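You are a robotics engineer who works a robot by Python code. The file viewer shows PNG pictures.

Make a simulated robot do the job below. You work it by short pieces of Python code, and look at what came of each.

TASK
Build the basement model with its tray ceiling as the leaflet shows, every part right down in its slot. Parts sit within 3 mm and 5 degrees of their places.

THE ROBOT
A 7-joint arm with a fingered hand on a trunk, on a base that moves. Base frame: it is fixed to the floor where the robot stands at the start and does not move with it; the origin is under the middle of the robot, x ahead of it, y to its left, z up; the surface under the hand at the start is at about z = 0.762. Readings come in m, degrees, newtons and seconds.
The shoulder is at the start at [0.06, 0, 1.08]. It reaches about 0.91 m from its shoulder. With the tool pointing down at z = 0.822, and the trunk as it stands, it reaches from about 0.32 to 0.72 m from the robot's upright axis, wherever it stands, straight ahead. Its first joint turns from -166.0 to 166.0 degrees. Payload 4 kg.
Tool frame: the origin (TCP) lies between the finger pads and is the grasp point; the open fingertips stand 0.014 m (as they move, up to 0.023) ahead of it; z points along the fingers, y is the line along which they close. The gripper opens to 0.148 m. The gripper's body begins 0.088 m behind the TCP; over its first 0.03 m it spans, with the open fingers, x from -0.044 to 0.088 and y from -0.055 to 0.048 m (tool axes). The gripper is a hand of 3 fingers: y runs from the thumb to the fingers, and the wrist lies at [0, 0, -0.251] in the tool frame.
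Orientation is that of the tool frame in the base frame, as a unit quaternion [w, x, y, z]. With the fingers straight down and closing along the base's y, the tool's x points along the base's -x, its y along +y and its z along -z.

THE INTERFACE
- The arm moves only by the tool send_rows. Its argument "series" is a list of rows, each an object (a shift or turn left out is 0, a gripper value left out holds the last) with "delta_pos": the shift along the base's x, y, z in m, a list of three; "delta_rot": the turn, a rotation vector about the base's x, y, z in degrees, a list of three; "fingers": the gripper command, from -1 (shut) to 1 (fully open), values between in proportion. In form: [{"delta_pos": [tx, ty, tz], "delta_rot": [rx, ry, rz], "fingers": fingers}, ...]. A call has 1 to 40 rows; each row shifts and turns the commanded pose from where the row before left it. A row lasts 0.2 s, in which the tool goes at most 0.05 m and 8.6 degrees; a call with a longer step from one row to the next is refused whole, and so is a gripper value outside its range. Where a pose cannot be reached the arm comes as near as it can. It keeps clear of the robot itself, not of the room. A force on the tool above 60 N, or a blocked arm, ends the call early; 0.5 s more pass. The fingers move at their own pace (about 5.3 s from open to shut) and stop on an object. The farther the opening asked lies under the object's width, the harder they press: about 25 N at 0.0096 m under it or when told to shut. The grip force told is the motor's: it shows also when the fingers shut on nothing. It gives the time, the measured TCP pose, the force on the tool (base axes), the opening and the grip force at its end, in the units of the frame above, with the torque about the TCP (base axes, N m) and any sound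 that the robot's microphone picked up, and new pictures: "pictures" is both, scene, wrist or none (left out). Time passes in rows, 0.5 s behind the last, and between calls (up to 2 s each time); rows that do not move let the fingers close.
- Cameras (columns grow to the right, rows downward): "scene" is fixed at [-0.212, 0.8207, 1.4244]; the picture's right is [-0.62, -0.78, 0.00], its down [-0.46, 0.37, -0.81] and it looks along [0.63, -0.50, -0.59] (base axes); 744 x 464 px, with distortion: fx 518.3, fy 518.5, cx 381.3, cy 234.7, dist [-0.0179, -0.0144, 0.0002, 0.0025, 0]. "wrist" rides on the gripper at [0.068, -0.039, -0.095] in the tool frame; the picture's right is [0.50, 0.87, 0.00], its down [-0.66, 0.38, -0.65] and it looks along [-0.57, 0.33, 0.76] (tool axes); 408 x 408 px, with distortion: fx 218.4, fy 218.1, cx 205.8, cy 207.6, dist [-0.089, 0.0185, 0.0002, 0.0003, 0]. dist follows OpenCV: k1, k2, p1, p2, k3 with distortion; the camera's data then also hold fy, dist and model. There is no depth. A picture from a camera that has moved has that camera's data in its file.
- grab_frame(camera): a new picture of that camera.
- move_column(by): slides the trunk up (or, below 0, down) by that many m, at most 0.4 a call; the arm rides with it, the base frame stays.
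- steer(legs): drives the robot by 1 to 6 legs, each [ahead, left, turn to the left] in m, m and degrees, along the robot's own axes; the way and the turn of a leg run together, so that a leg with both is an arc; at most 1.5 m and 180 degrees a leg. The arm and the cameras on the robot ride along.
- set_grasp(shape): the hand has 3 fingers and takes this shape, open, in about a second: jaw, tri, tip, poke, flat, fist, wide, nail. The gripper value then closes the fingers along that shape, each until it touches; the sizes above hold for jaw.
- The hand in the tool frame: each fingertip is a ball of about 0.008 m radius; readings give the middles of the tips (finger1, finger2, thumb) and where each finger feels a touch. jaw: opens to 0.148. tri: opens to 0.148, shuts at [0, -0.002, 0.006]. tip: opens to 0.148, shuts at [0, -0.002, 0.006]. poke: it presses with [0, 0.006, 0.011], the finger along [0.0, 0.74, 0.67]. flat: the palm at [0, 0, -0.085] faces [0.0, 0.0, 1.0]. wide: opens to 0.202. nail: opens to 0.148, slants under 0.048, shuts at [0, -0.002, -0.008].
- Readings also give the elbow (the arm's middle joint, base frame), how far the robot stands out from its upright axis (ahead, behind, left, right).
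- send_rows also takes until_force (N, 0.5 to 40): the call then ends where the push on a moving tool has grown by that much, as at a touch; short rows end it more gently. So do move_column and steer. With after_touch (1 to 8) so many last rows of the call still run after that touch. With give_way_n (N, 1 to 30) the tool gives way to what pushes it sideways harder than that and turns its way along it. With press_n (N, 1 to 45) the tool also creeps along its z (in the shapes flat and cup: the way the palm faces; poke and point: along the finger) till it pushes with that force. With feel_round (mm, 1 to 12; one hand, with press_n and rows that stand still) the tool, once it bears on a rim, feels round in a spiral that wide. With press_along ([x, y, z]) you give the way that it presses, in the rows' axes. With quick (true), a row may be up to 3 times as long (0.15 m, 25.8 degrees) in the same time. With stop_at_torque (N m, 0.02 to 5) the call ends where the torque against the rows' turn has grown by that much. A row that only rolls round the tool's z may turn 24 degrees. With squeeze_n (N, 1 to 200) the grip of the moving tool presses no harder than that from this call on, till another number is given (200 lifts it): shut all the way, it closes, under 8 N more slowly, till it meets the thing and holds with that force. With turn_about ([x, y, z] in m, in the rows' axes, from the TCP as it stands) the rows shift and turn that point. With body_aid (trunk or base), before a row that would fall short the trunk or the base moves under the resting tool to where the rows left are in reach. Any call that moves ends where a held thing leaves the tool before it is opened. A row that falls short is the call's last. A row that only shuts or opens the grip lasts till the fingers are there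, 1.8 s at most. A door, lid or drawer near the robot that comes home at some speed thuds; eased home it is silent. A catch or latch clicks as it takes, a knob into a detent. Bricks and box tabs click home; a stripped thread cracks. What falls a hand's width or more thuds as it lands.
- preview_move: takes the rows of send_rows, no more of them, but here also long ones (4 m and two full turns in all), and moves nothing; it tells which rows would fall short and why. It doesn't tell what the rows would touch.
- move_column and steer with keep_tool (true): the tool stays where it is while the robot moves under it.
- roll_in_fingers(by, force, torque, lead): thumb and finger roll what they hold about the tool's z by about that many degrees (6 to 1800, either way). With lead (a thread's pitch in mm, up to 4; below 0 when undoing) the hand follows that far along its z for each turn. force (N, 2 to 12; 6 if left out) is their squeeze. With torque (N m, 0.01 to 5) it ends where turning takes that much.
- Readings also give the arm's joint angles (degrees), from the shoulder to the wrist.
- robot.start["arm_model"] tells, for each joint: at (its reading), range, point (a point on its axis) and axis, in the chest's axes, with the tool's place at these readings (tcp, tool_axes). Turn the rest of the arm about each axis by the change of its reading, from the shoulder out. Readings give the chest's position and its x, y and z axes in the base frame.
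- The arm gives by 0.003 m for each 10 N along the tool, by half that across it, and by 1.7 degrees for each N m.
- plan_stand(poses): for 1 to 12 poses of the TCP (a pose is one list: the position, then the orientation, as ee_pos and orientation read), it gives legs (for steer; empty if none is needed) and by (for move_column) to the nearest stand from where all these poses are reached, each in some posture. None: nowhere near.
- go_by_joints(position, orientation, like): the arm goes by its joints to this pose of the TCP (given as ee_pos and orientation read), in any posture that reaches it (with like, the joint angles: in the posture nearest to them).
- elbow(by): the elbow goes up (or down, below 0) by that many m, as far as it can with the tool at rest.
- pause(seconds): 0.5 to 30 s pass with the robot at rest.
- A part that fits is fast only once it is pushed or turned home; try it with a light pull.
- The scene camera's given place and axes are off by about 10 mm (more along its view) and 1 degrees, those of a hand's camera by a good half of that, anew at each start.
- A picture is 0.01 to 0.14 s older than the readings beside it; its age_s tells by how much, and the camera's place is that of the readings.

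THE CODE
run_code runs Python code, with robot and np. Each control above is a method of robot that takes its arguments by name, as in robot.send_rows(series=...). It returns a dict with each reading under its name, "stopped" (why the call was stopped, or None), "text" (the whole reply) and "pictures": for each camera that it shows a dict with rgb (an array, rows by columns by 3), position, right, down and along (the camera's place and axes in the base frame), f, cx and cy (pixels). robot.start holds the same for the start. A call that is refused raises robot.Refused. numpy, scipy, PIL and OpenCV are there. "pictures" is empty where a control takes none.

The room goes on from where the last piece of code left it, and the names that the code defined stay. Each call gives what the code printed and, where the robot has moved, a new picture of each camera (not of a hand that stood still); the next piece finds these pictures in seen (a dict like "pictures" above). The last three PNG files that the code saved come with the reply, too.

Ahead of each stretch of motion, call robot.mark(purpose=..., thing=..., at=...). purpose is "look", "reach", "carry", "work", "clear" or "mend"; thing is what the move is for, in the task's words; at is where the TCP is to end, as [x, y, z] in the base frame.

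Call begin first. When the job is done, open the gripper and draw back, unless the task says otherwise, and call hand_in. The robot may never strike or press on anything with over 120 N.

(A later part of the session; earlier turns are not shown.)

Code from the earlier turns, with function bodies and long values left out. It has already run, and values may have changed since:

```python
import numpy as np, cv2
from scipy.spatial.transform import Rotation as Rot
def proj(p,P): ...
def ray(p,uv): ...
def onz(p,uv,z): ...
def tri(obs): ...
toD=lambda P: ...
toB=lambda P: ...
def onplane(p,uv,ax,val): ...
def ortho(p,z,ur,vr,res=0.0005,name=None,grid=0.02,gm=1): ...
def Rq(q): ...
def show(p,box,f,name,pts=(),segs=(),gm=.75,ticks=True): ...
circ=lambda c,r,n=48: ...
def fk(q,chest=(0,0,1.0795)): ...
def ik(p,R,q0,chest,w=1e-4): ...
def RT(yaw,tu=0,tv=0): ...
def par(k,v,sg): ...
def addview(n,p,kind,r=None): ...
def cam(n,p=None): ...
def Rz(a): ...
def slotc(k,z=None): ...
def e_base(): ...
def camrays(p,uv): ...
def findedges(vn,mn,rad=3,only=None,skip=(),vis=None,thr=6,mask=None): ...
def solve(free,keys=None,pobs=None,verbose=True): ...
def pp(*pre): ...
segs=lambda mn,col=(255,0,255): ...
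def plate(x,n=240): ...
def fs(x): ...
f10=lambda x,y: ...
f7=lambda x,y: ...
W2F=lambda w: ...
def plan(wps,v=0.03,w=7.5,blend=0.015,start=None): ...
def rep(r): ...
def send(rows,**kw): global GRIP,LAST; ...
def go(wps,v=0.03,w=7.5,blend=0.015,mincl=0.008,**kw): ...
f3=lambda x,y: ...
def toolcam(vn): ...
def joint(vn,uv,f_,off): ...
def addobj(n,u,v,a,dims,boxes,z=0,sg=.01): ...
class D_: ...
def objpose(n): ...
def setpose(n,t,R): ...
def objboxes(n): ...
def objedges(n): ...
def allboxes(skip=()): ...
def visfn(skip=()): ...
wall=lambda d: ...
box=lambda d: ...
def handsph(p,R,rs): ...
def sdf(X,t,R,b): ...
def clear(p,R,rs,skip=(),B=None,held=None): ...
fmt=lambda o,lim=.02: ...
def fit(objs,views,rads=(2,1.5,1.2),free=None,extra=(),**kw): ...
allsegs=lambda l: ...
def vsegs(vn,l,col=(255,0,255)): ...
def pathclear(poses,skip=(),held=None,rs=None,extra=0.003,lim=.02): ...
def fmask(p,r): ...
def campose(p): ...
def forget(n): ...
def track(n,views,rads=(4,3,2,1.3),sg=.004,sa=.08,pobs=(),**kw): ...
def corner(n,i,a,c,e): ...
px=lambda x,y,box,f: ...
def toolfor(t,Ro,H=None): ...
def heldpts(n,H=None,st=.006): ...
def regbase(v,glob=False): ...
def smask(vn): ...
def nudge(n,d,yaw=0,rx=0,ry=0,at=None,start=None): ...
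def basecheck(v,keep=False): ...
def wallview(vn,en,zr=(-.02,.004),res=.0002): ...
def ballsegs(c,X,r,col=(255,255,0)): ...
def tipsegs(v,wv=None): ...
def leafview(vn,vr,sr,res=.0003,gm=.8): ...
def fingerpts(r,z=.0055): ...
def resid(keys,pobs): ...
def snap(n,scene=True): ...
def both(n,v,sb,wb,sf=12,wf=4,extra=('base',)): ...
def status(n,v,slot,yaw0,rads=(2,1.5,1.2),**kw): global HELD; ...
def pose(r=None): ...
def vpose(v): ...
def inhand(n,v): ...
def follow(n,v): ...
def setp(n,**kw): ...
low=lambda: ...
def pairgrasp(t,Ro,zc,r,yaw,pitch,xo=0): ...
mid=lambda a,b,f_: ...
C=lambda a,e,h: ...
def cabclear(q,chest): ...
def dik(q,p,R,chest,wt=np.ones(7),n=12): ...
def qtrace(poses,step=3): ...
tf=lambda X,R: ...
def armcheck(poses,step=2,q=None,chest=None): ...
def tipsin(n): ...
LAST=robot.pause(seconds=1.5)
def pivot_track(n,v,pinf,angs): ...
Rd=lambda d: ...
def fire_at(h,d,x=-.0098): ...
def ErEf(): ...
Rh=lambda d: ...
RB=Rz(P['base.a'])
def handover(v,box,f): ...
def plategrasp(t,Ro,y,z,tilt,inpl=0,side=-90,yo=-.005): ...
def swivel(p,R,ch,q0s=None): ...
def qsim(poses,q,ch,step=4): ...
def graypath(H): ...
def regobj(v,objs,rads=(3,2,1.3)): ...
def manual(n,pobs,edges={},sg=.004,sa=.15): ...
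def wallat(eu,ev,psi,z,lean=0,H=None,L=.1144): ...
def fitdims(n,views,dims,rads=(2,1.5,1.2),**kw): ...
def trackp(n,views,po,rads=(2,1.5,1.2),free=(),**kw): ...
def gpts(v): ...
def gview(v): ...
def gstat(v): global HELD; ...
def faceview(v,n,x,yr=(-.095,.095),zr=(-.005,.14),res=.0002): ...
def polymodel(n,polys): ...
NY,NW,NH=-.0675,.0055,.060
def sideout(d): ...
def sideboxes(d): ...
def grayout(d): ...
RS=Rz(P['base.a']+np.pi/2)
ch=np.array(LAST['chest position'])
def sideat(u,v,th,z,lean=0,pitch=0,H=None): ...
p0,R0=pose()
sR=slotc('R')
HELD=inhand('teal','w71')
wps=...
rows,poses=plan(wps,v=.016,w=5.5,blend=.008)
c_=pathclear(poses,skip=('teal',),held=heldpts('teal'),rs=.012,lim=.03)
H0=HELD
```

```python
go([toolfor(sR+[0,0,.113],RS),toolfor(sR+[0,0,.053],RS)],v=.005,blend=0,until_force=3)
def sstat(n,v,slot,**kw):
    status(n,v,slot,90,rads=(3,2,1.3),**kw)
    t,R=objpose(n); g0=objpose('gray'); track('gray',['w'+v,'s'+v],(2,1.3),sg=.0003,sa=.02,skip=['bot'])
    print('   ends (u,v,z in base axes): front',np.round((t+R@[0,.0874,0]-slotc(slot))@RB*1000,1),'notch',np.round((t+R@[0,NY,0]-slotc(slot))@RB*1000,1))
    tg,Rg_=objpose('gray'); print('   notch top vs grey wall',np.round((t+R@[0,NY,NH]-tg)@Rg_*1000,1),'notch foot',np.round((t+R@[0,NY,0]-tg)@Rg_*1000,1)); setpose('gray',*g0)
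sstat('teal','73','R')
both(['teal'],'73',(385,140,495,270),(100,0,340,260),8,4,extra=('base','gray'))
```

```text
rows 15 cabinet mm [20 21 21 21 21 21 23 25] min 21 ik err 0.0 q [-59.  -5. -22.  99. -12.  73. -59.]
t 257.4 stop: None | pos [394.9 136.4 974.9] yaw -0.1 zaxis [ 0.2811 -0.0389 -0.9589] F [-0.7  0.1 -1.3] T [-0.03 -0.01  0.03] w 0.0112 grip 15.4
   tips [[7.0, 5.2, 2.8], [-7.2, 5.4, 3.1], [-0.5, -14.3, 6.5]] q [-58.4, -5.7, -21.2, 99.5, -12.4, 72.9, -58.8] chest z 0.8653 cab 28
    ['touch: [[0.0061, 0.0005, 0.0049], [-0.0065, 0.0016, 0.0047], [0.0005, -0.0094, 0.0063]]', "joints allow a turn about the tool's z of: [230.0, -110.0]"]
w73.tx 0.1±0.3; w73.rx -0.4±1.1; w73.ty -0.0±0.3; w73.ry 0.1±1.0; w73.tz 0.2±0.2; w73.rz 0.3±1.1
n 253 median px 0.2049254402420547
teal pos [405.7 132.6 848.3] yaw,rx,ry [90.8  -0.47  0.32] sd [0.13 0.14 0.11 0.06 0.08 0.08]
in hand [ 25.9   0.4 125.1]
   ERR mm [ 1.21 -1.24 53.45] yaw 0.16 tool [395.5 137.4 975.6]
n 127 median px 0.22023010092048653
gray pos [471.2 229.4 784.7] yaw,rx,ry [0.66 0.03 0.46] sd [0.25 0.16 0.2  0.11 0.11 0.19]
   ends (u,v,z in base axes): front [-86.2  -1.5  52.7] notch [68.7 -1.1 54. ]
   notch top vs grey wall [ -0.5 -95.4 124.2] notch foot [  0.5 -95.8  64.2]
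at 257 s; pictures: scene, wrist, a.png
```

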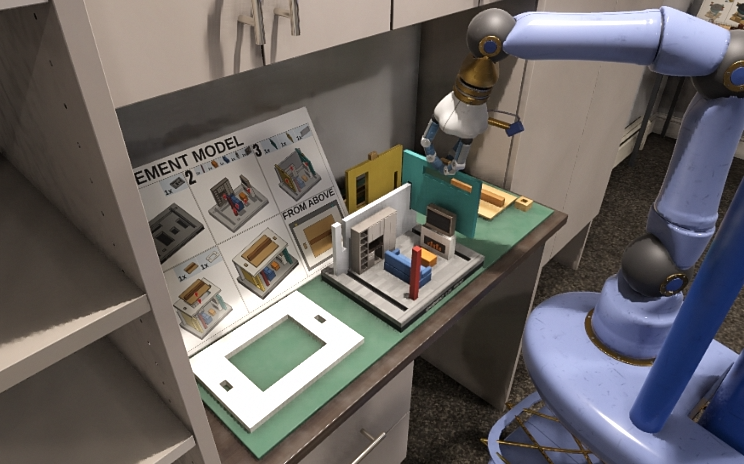

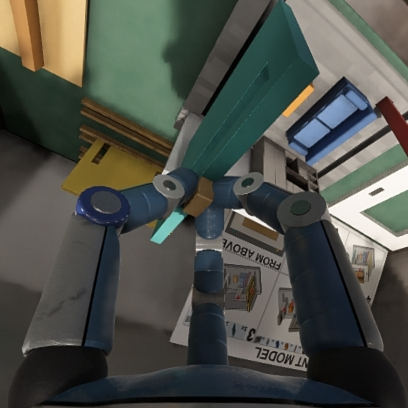

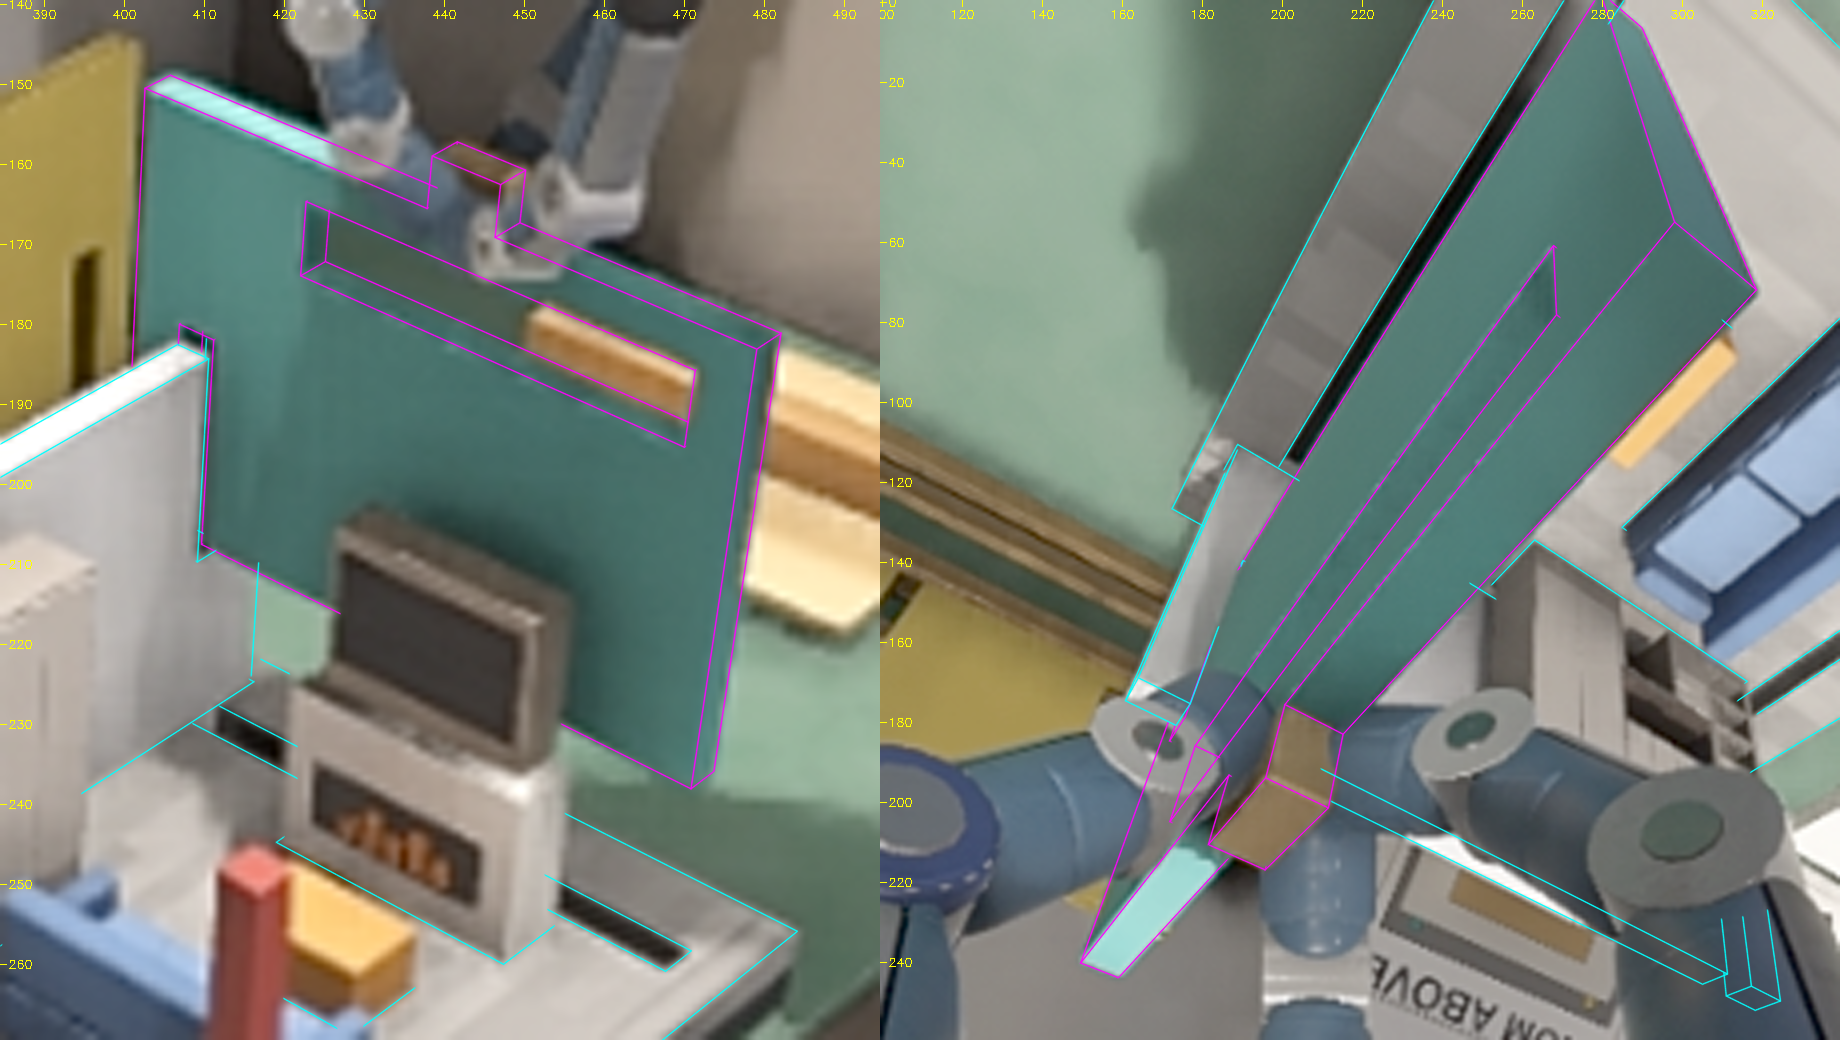

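```python
go([toolfor(sR+[.0004,0,.0525],RS),toolfor(sR+[.0003,0,.046],RS)],v=.0015,blend=0,until_force=3.5)
if not LAST['stopped']:
    p0,R0=pose(); go([(p0-[0,0,.042],R0)],v=.005,until_force=4)
sstat('teal','74','R')
both(['teal'],'74',(385,150,495,280),(100,0,340,260),8,4,extra=('base','gray'))
```

```text
rows 8 cabinet mm [26 25 26 27] min 25 ik err 0.0 q [-58.  -5. -21. 100. -12.  72. -59.]
t 259.2 stop: None | pos [395.4 138.3 968.2] yaw -0.2 zaxis [ 0.2645 -0.0265 -0.964 ] F [-0.6  0.2 -1.6] T [-0.03 -0.01  0.  ] w 0.0112 grip 16.0
   tips [[7.0, 5.2, 2.8], [-7.2, 5.4, 3.1], [-0.5, -14.3, 6.5]] q [-58.2, -5.4, -21.6, 100.3, -11.2, 72.1, -59.3] chest z 0.8653 cab 28
    ['touch: [[0.0052, 0.001, 0.0045], [-0.0063, 0.001, 0.0052], [-0.0001, -0.0099, 0.0068]]', "joints allow a turn about the tool's z of: [230.0, -110.0]"]
rows 11 cabinet mm [27 31 36 42 49 53] min 27 ik err 0.0 q [-58.  -5. -22. 107. -11.  65. -58.]
t 261.8 stop: None | pos [394.9 138.2 925.6] yaw -0.2 zaxis [ 0.2645 -0.0265 -0.964 ] F [ 0.2  0.3 -0.6] T [-0.04 -0.01 -0.04] w 0.0114 grip 15.6
   tips [[5.8, 6.3, 2.3], [-5.8, 6.2, 3.0], [-0.5, -14.3, 6.5]] q [-57.5, -5.0, -21.3, 107.4, -11.6, 64.7, -58.1] chest z 0.8653 cab 54
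    ['touch: [[0.0038, 0.0032, 0.0043], [-0.0037, 0.0027, 0.0044], [-0.0003, -0.0089, 0.0061]]', "joints allow a turn about the tool's z of: [230.0, -110.0]"]
w74.tx -0.7±0.2; w74.rx -1.1±1.1; w74.ty 0.6±0.3; w74.ry -1.1±0.9; w74.tz -0.7±0.2; w74.rz 0.3±1.0
n 245 median px 0.19659413159925035
teal pos [405.1 136.3 799.2] yaw,rx,ry [89.43 -0.23 -0.73] sd [0.13 0.13 0.11 0.06 0.08 0.07]
in hand [ 24.5   0.8 124.5]
   ERR mm [0.62 2.46 4.3 ] yaw -1.21 tool [395.5 139.2 925.7]
n 131 median px 0.2344612089509818
gray pos [471.2 229.4 785. ] yaw,rx,ry [ 0.41 -0.17  0.08] sd [0.27 0.18 0.19 0.13 0.1  0.19]
   ends (u,v,z in base axes): front [-86.7   4.3   4. ] notch [68.1  1.   4.6]
   notch top vs grey wall [  0.5 -94.7  74.2] notch foot [  0.8 -93.8  14.2]
at 262 s; pictures: scene, wrist, a.png
```

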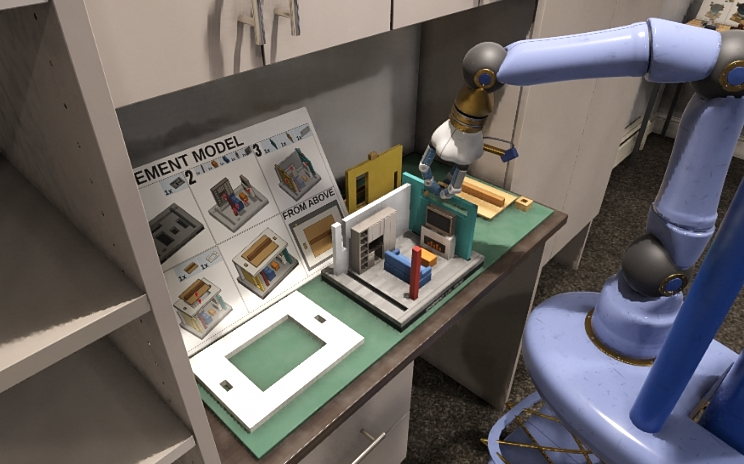

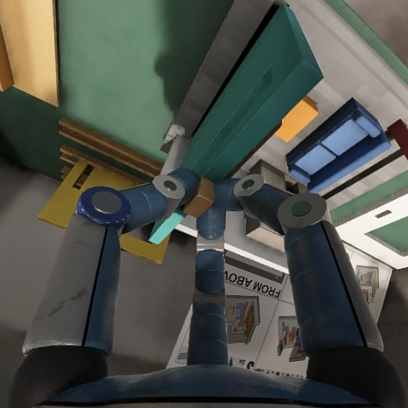

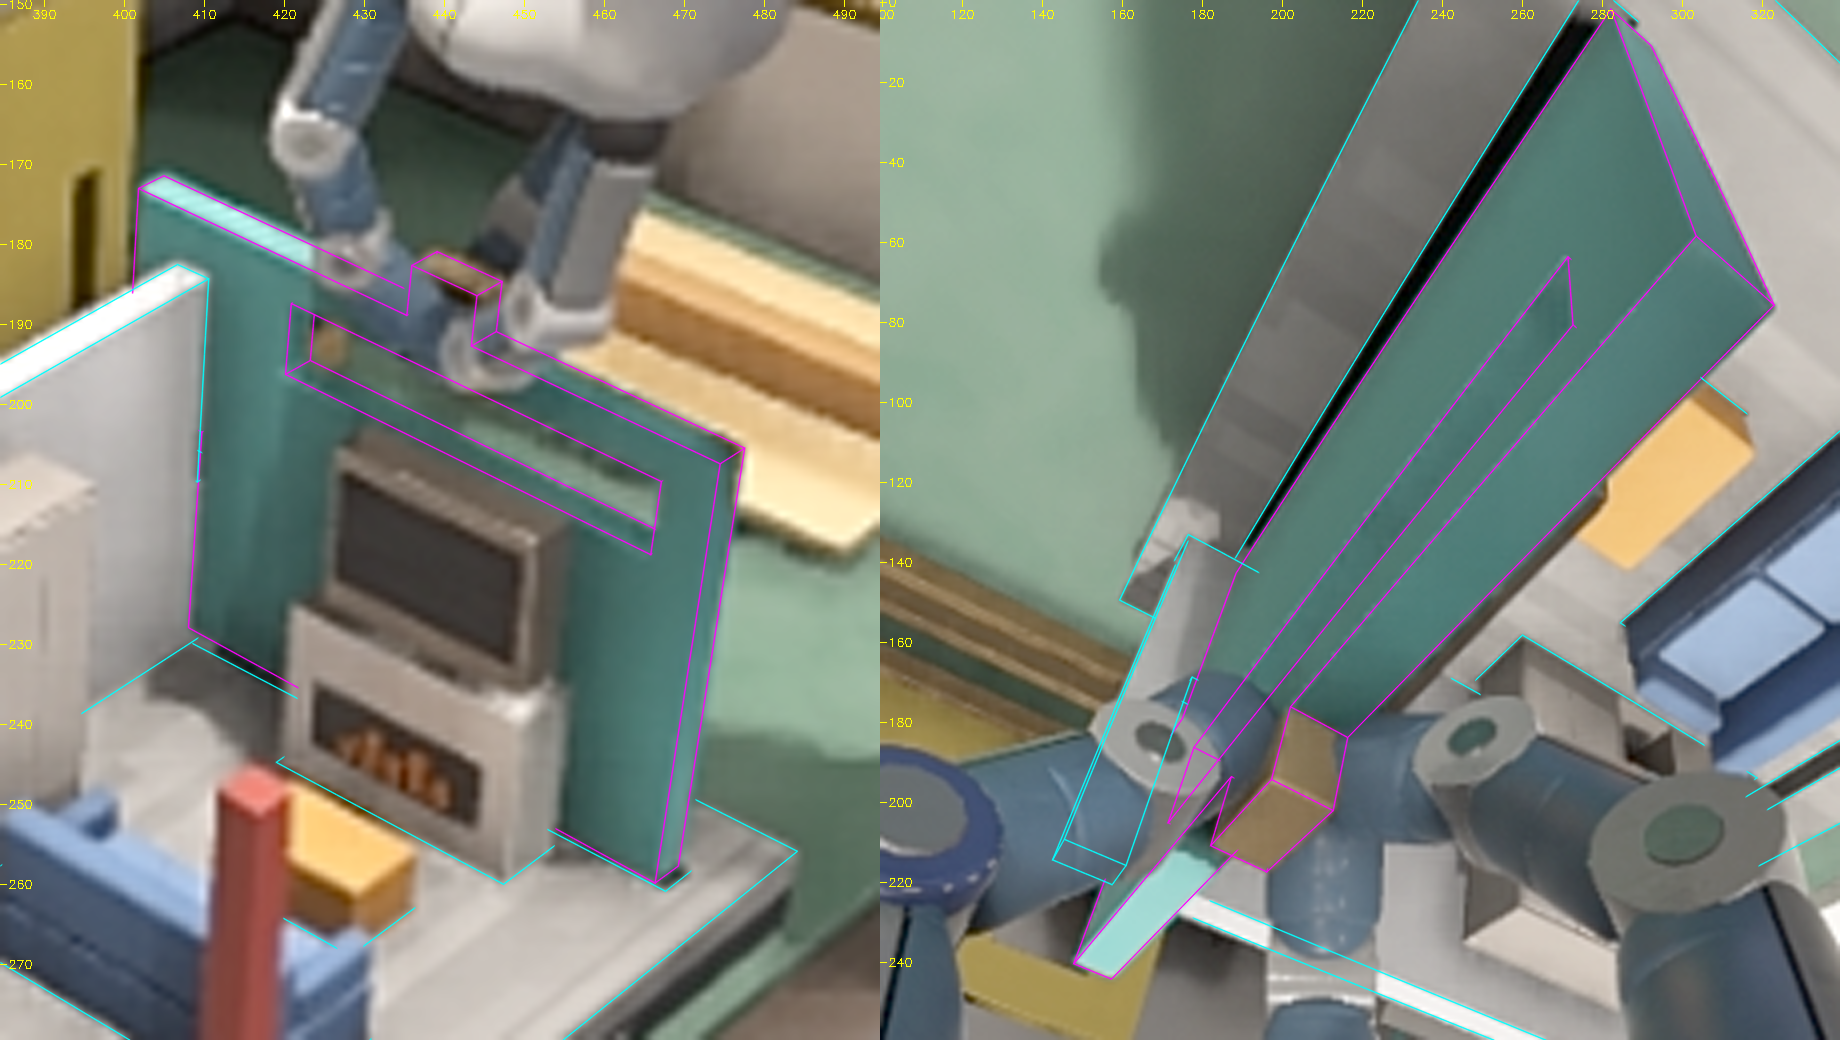

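```python
go([toolfor(sR+[0,0,.002],RS)],v=.003,w=.8)
sstat('teal','75','R',skip=['bot'])
both(['teal'],'75',(440,225,490,280),(220,0,310,90),16,10,extra=('base','gray'))
```

```text
rows 4 cabinet mm [54 55] min 54 ik err 0.0 q [-58.  -4. -21. 107. -12.  64. -59.]
t 262.9 stop: None | pos [393.6 136.6 923.8] yaw 1.3 zaxis [ 0.2618 -0.0384 -0.9644] F [ 0.2 -0.5 -1.3] T [-0.02 -0.02 -0.04] w 0.0114 grip 16.4
   tips [[6.5, 5.8, 2.9], [-5.8, 6.2, 3.0], [-0.5, -14.3, 6.5]] q [-57.5, -4.7, -21.1, 107.5, -12.1, 65.0, -59.2] chest z 0.8653 cab 56
    ['touch: [[0.0038, 0.0029, 0.004], [-0.0041, 0.0036, 0.0038], [0.0006, -0.0096, 0.0067]]', "joints allow a turn about the tool's z of: [230.0, -110.0]"]
w75.tx 0.1±0.2; w75.rx 0.4±1.1; w75.ty -0.2±0.3; w75.ry -0.7±0.9; w75.tz -0.3±0.2; w75.rz 0.6±1.0
n 217 median px 0.18264959260655733
teal pos [404.9 134.6 797. ] yaw,rx,ry [90.9  -0.38 -0.34] sd [0.15 0.25 0.12 0.07 0.09 0.13]
in hand [ 23.9   2.7 125.3]
   ERR mm [0.41 0.75 2.12] yaw 0.25 tool [394.8 137.8 924.2]
n 128 median px 0.24326879000089147
gray pos [471.1 229.6 784.8] yaw,rx,ry [ 0.47 -0.02  0.04] sd [0.27 0.18 0.19 0.12 0.1  0.19]
   ends (u,v,z in base axes): front [-87.    0.4   1.5] notch [67.9  1.   2.6]
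   notch top vs grey wall [  0.1 -94.3  72.6] notch foot [  0.5 -93.9  12.6]
at 263 s; pictures: scene, wrist, a.png
```

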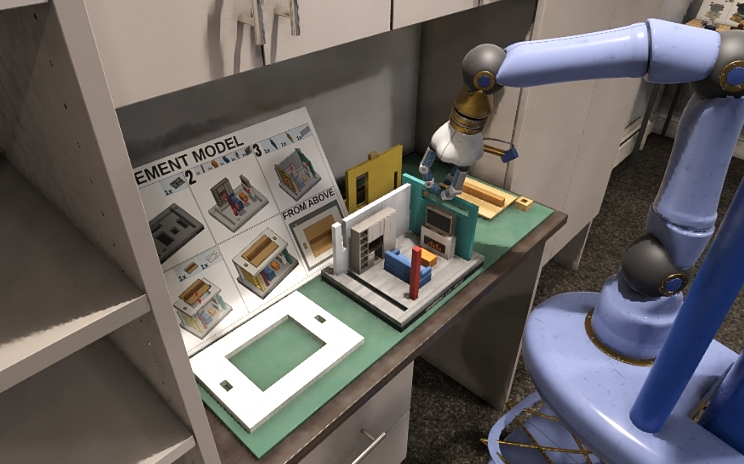

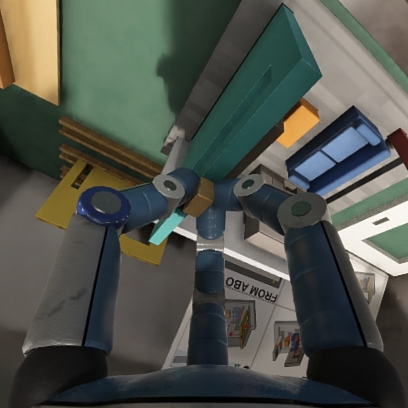

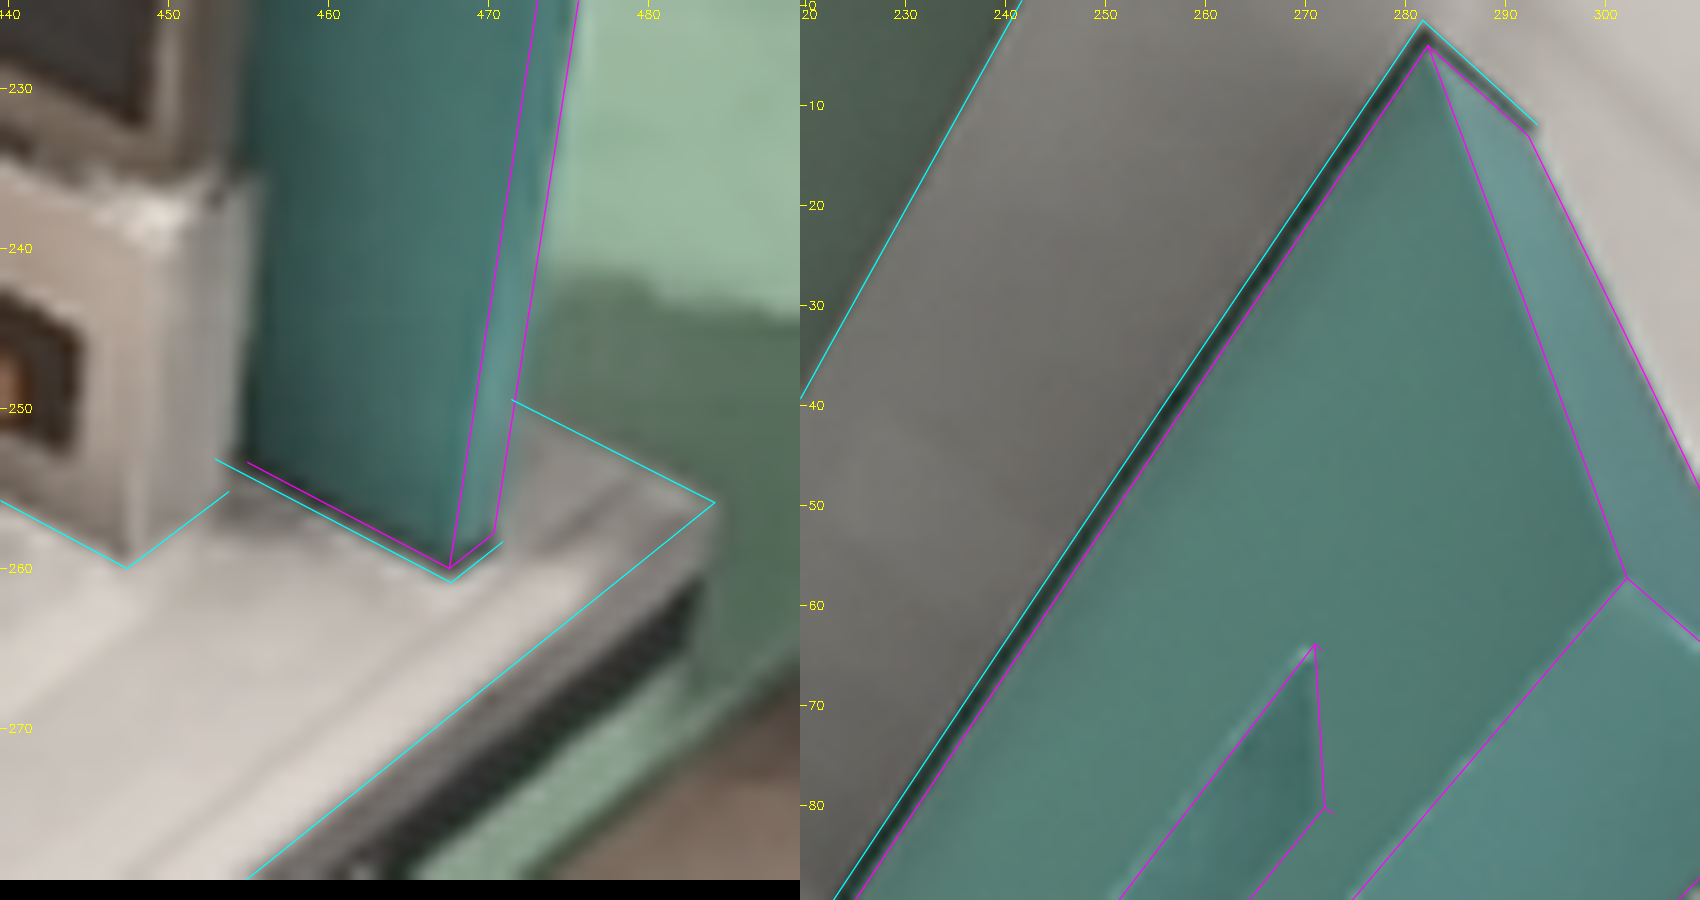

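```python
go([nudge('teal',[-.3,-.7,-1.0],-.15),nudge('teal',[-.3,-.7,-14.5],-.15)],v=.002,blend=0,until_force=5)
sstat('teal','76','R',skip=['bot']); tipsin('teal')
both(['teal'],'76',(385,160,495,280),(100,0,340,260),8,4,extra=('base','gray'))
```

```text
rows 10 cabinet mm [55 58 61 63 66] min 56 ik err 0.0 q [-57.  -4. -21. 110. -12.  62. -59.]
t 264.3 stop: stopped in row 5: the force on the tool changed by as much as was asked; the commanded pose now lies on the row's line, as far along as the tool got | pos [394.6 136.2 922.3] yaw 1.3 zaxis [ 0.2618 -0.0384 -0.9644] F [0.9 0.2 1.2] T [ 0.01  0.02 -0.03] w 0.0112 grip 15.9
   tips [[6.5, 5.8, 2.9], [-5.8, 6.2, 3.0], [-0.5, -14.3, 6.5]] q [-57.3, -4.6, -21.2, 107.8, -12.0, 64.5, -59.5] chest z 0.8652 cab 57
    ['touch: [[0.0038, 0.0035, 0.0052], [-0.0039, 0.0029, 0.0041], [0.0005, -0.0095, 0.006]]', "joints allow a turn about the tool's z of: [230.0, -110.0]", "stopped in row 5: the force on the tool changed by as much as was asked; the commanded pose now lies on the row's line, as far along as the tool got"]
w76.tx 0.6±0.2; w76.rx -0.3±1.1; w76.ty 0.2±0.3; w76.ry -0.5±0.9; w76.tz 0.7±0.2; w76.rz -0.5±1.0
n 222 median px 0.18585356440021938
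teal pos [403.9 133.  794.4] yaw,rx,ry [91.5   0.48 -0.31] sd [0.15 0.23 0.11 0.07 0.09 0.12]
in hand [ 25.4   2.4 125.6]
   ERR mm [-0.58 -0.83 -0.42] yaw 0.86 tool [395.4 136.4 922.3]
n 143 median px 0.2141255329801994
gray pos [470.9 229.3 784.9] yaw,rx,ry [ 0.23 -0.09 -0.11] sd [0.26 0.18 0.17 0.12 0.09 0.18]
   ends (u,v,z in base axes): front [-88.   -2.1   0.3] notch [66.9  0.2 -1. ]
   notch top vs grey wall [  0.8 -94.9  68.8] notch foot [  0.1 -94.5   8.8]
tips in part [[9.8, 15.0, 122.9], [10.3, 3.1, 126.1], [-10.4, 7.4, 122.4]]
at 264 s; pictures: scene, wrist, a.png
```

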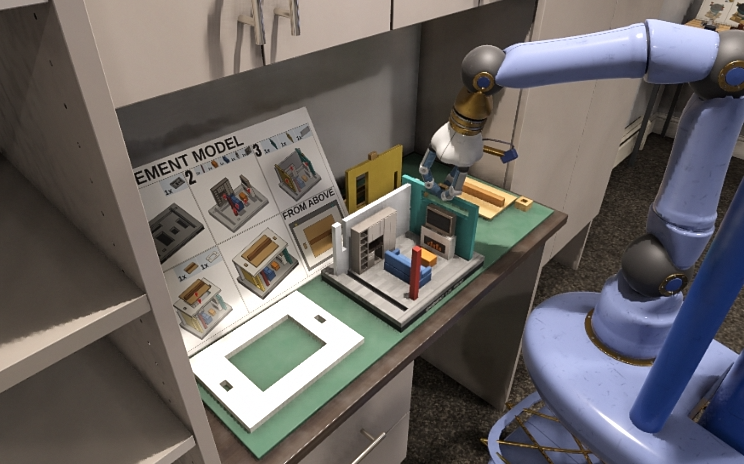

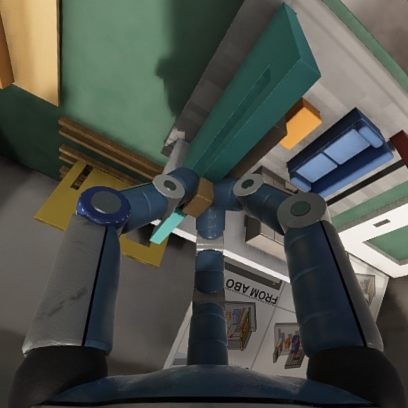

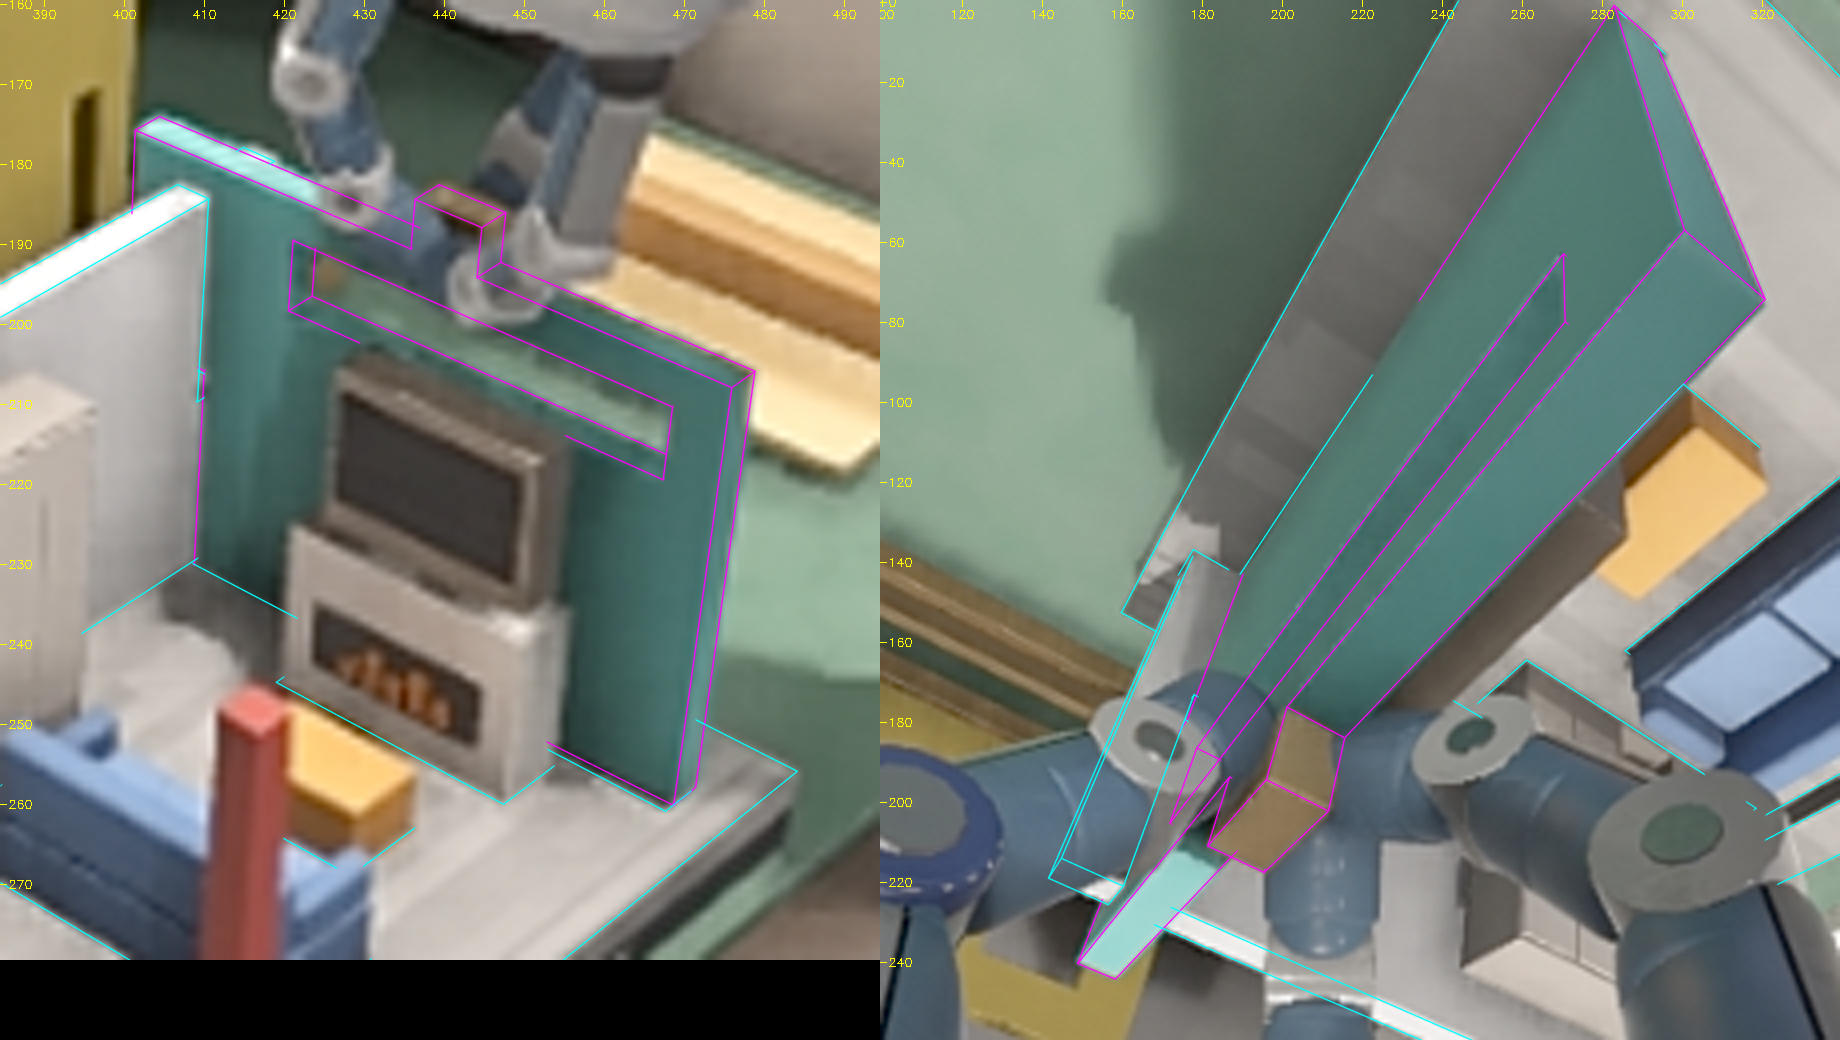

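```python
go([nudge('teal',[.2,.4,.9],-.3),nudge('teal',[.4,.9,.7],-.6),nudge('teal',[.4,1.1,-1.5],-.7),nudge('teal',[.4,1.0,-12],-.7)],v=.0015,w=.4,blend=0,until_force=5)
sstat('teal','77','R',skip=['bot']); tipsin('teal')
both(['teal'],'77',(385,160,495,280),(100,0,340,260),8,4,extra=('base','gray'))
```

```text
rows 12 cabinet mm [55 55 58 60 62 65] min 55 ik err 0.0 q [-57.  -4. -21. 109. -12.  63. -58.]
t 266.3 stop: stopped in row 7: the force on the tool changed by as much as was asked; the commanded pose now lies on the row's line, as far along as the tool got | pos [394.9 137.  919.5] yaw 0.2 zaxis [ 0.2612 -0.0468 -0.9642] F [ 0.4  0.9 -0.5] T [-0.   -0.01 -0.02] w 0.0111 grip 15.9
   tips [[6.5, 5.8, 2.9], [-5.8, 6.2, 3.0], [-0.5, -14.3, 6.5]] q [-57.2, -4.3, -20.9, 107.9, -12.2, 64.5, -58.1] chest z 0.8652 cab 58
    ['touch: [[0.0034, 0.0025, 0.0046], [-0.0045, 0.0019, 0.0052], [0.0, -0.0091, 0.0057]]', "joints allow a turn about the tool's z of: [230.0, -110.0]", "stopped in row 7: the force on the tool changed by as much as was asked; the commanded pose now lies on the row's line, as far along as the tool got"]
w77.tx 0.1±0.3; w77.rx -0.9±1.1; w77.ty 0.5±0.3; w77.ry 0.7±1.0; w77.tz -0.4±0.2; w77.rz 0.5±1.1
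n 216 median px 0.19213041024162536
teal pos [404.4 134.  792.6] yaw,rx,ry [90.63  0.53 -0.25] sd [0.15 0.23 0.12 0.07 0.09 0.13]
in hand [ 25.1   2.7 125.1]
   ERR mm [-0.08  0.09 -2.28] yaw -0.01 tool [396.1 137.5 919.9]
n 139 median px 0.22158455062972351
gray pos [471.1 229.1 784.9] yaw,rx,ry [ 0.26 -0.13  0.01] sd [0.27 0.18 0.18 0.12 0.09 0.19]
   ends (u,v,z in base axes): front [-87.5   0.1  -1.5] notch [67.4  0.1 -2.9]
   notch top vs grey wall [  1.  -94.8  66.8] notch foot [  0.4 -94.4   6.8]
tips in part [[9.8, 15.0, 122.3], [10.2, 3.1, 125.5], [-10.5, 7.4, 121.8]]
at 266 s; pictures: scene, wrist, a.png
```

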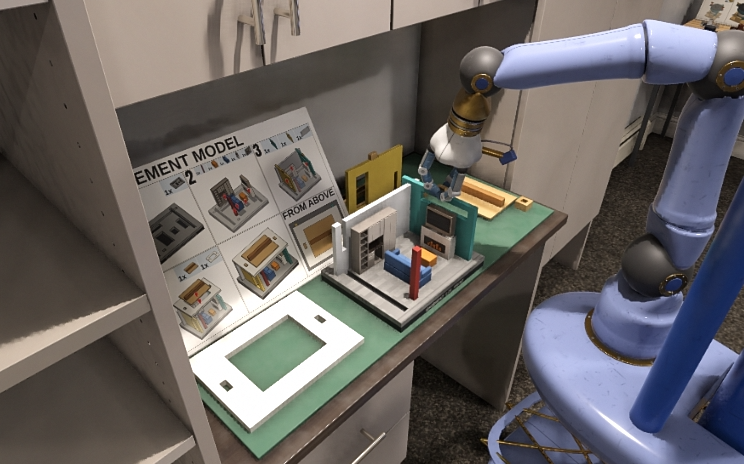

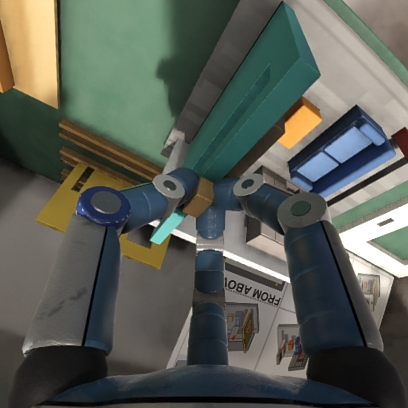

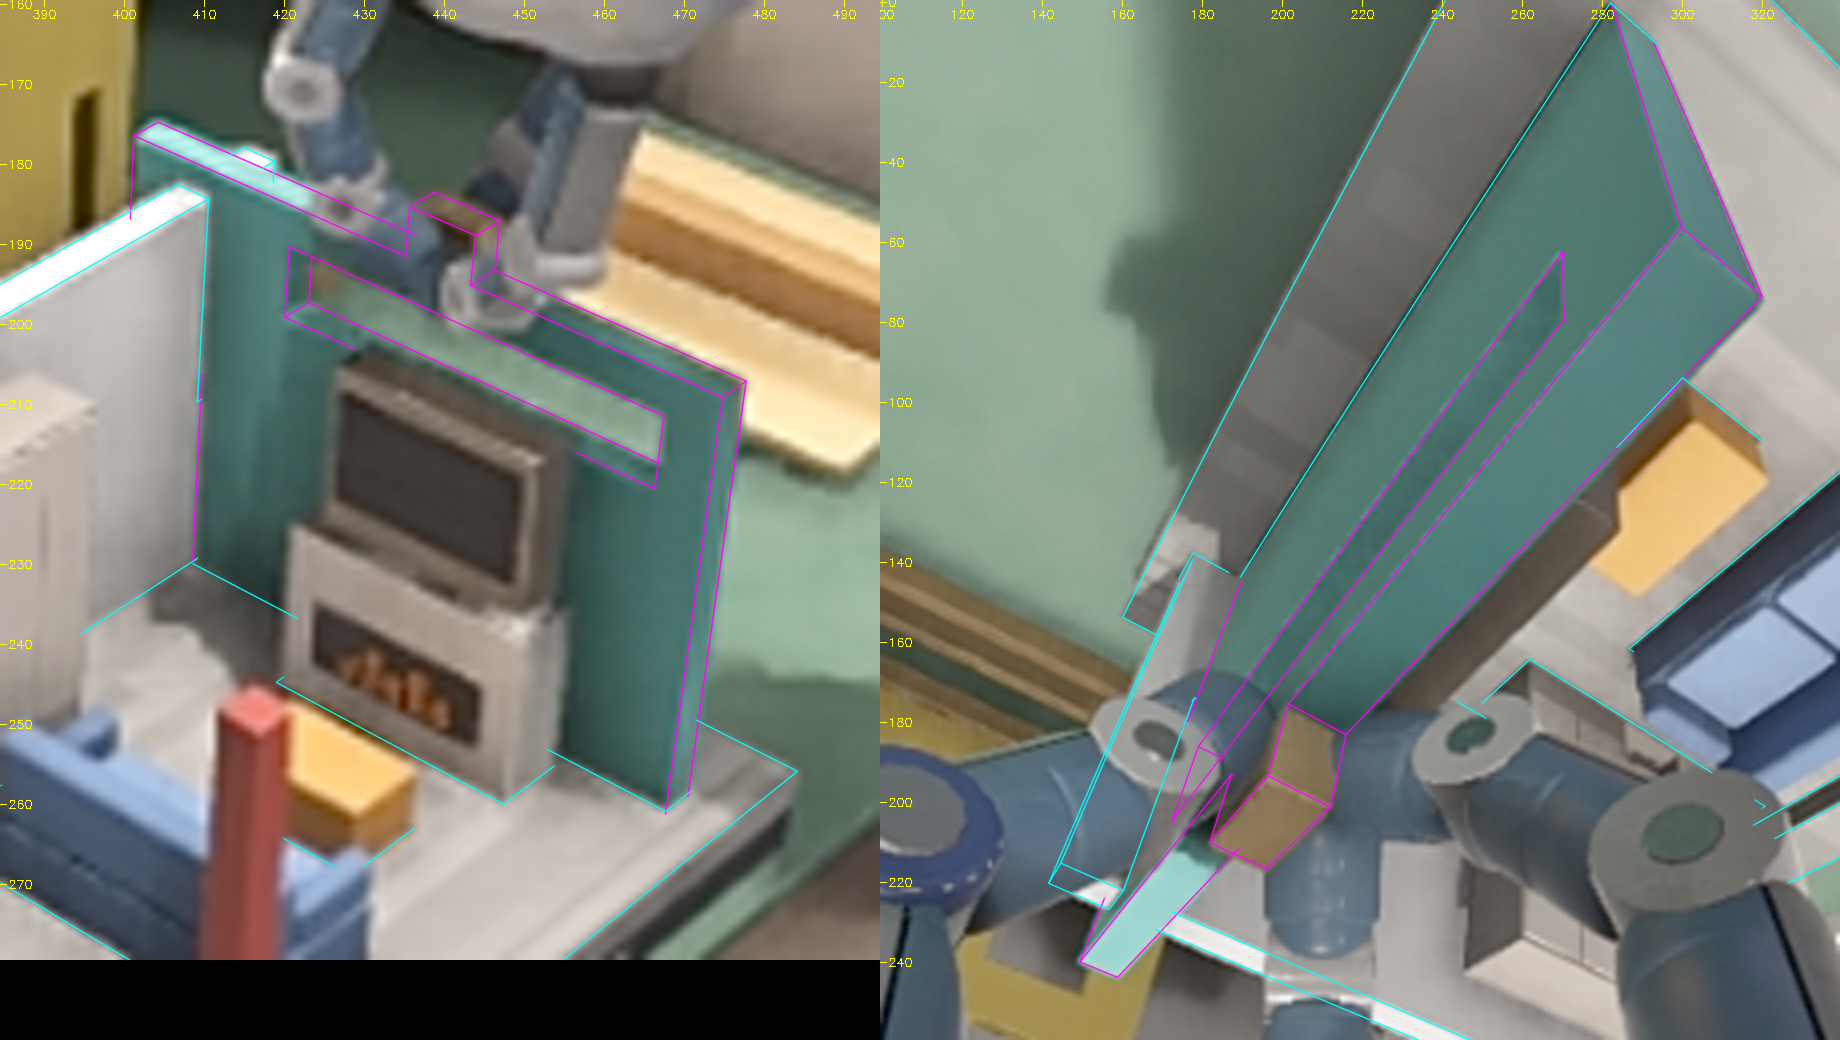

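```python
robot.mark(purpose='work',thing='teal side wall',at=toB(pose()[0]-[0,0,.008]).tolist())
go([nudge('teal',[0,0,-10.5],0,0,-.4)],v=.0025,until_force=6)
sstat('teal','78','R',skip=['bot']); tipsin('teal'); print(fmt(clear(*pose(),.021,skip=()),.02))
both(['teal'],'78',(385,160,495,280),(100,0,340,260),8,4,extra=('base','gray'))
```

```text
rows 7 cabinet mm [57 61 65 67] min 58 ik err 0.0 q [-57.  -4. -21. 109. -13.  62. -58.]
t 268.3 stop: stopped in row 7: the force on the tool changed by as much as was asked; the commanded pose now lies on the row's line, as far along as the tool got | pos [394.4 137.5 913.8] yaw 0.1 zaxis [ 0.2674 -0.0395 -0.9628] F [1.4 0.3 1.1] T [-0.01 -0.03  0.  ] w 0.0112 grip 16.3
   tips [[6.5, 5.8, 2.9], [-5.8, 6.2, 3.0], [-0.5, -14.3, 6.5]] q [-57.1, -4.6, -20.7, 109.5, -12.3, 62.7, -57.6] chest z 0.8652 cab 66
    ['touch: [[0.0043, 0.0024, 0.0051], [-0.0041, 0.0021, 0.0053], [0.0001, -0.0092, 0.0062]]', "joints allow a turn about the tool's z of: [230.0, -110.0]", "stopped in row 7: the force on the tool changed by as much as was asked; the commanded pose now lies on the row's line, as far along as the tool got"]
w78.tx 0.3±0.2; w78.rx -0.4±1.1; w78.ty -0.1±0.3; w78.ry 0.4±0.9; w78.tz 0.5±0.2; w78.rz -1.3±1.0
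n 218 median px 0.17694482005428522
teal pos [404.4 134.3 785.5] yaw,rx,ry [90.67 -0.11 -0.31] sd [0.15 0.25 0.12 0.07 0.09 0.13]
in hand [ 25.3   1.8 126. ]
   ERR mm [-0.1   0.45 -9.39] yaw 0.03 tool [395.  137.9 913.6]
n 143 median px 0.2051508896190368
gray pos [471.  229.4 784.9] yaw,rx,ry [ 0.33 -0.07 -0.01] sd [0.27 0.18 0.16 0.12 0.08 0.18]
   ends (u,v,z in base axes): front [-87.5   0.4  -9.6] notch [67.4  0.5 -9.3]
   notch top vs grey wall [  0.3 -94.7  60.6] notch foot [  0.4 -94.3   0.6]
tips in part [[10.0, 14.5, 123.3], [10.4, 2.7, 126.5], [-10.2, 7.0, 122.7]]
teal:f1 0.8 tv:f1 4.7
at 268 s; pictures: scene, wrist, a.png
```

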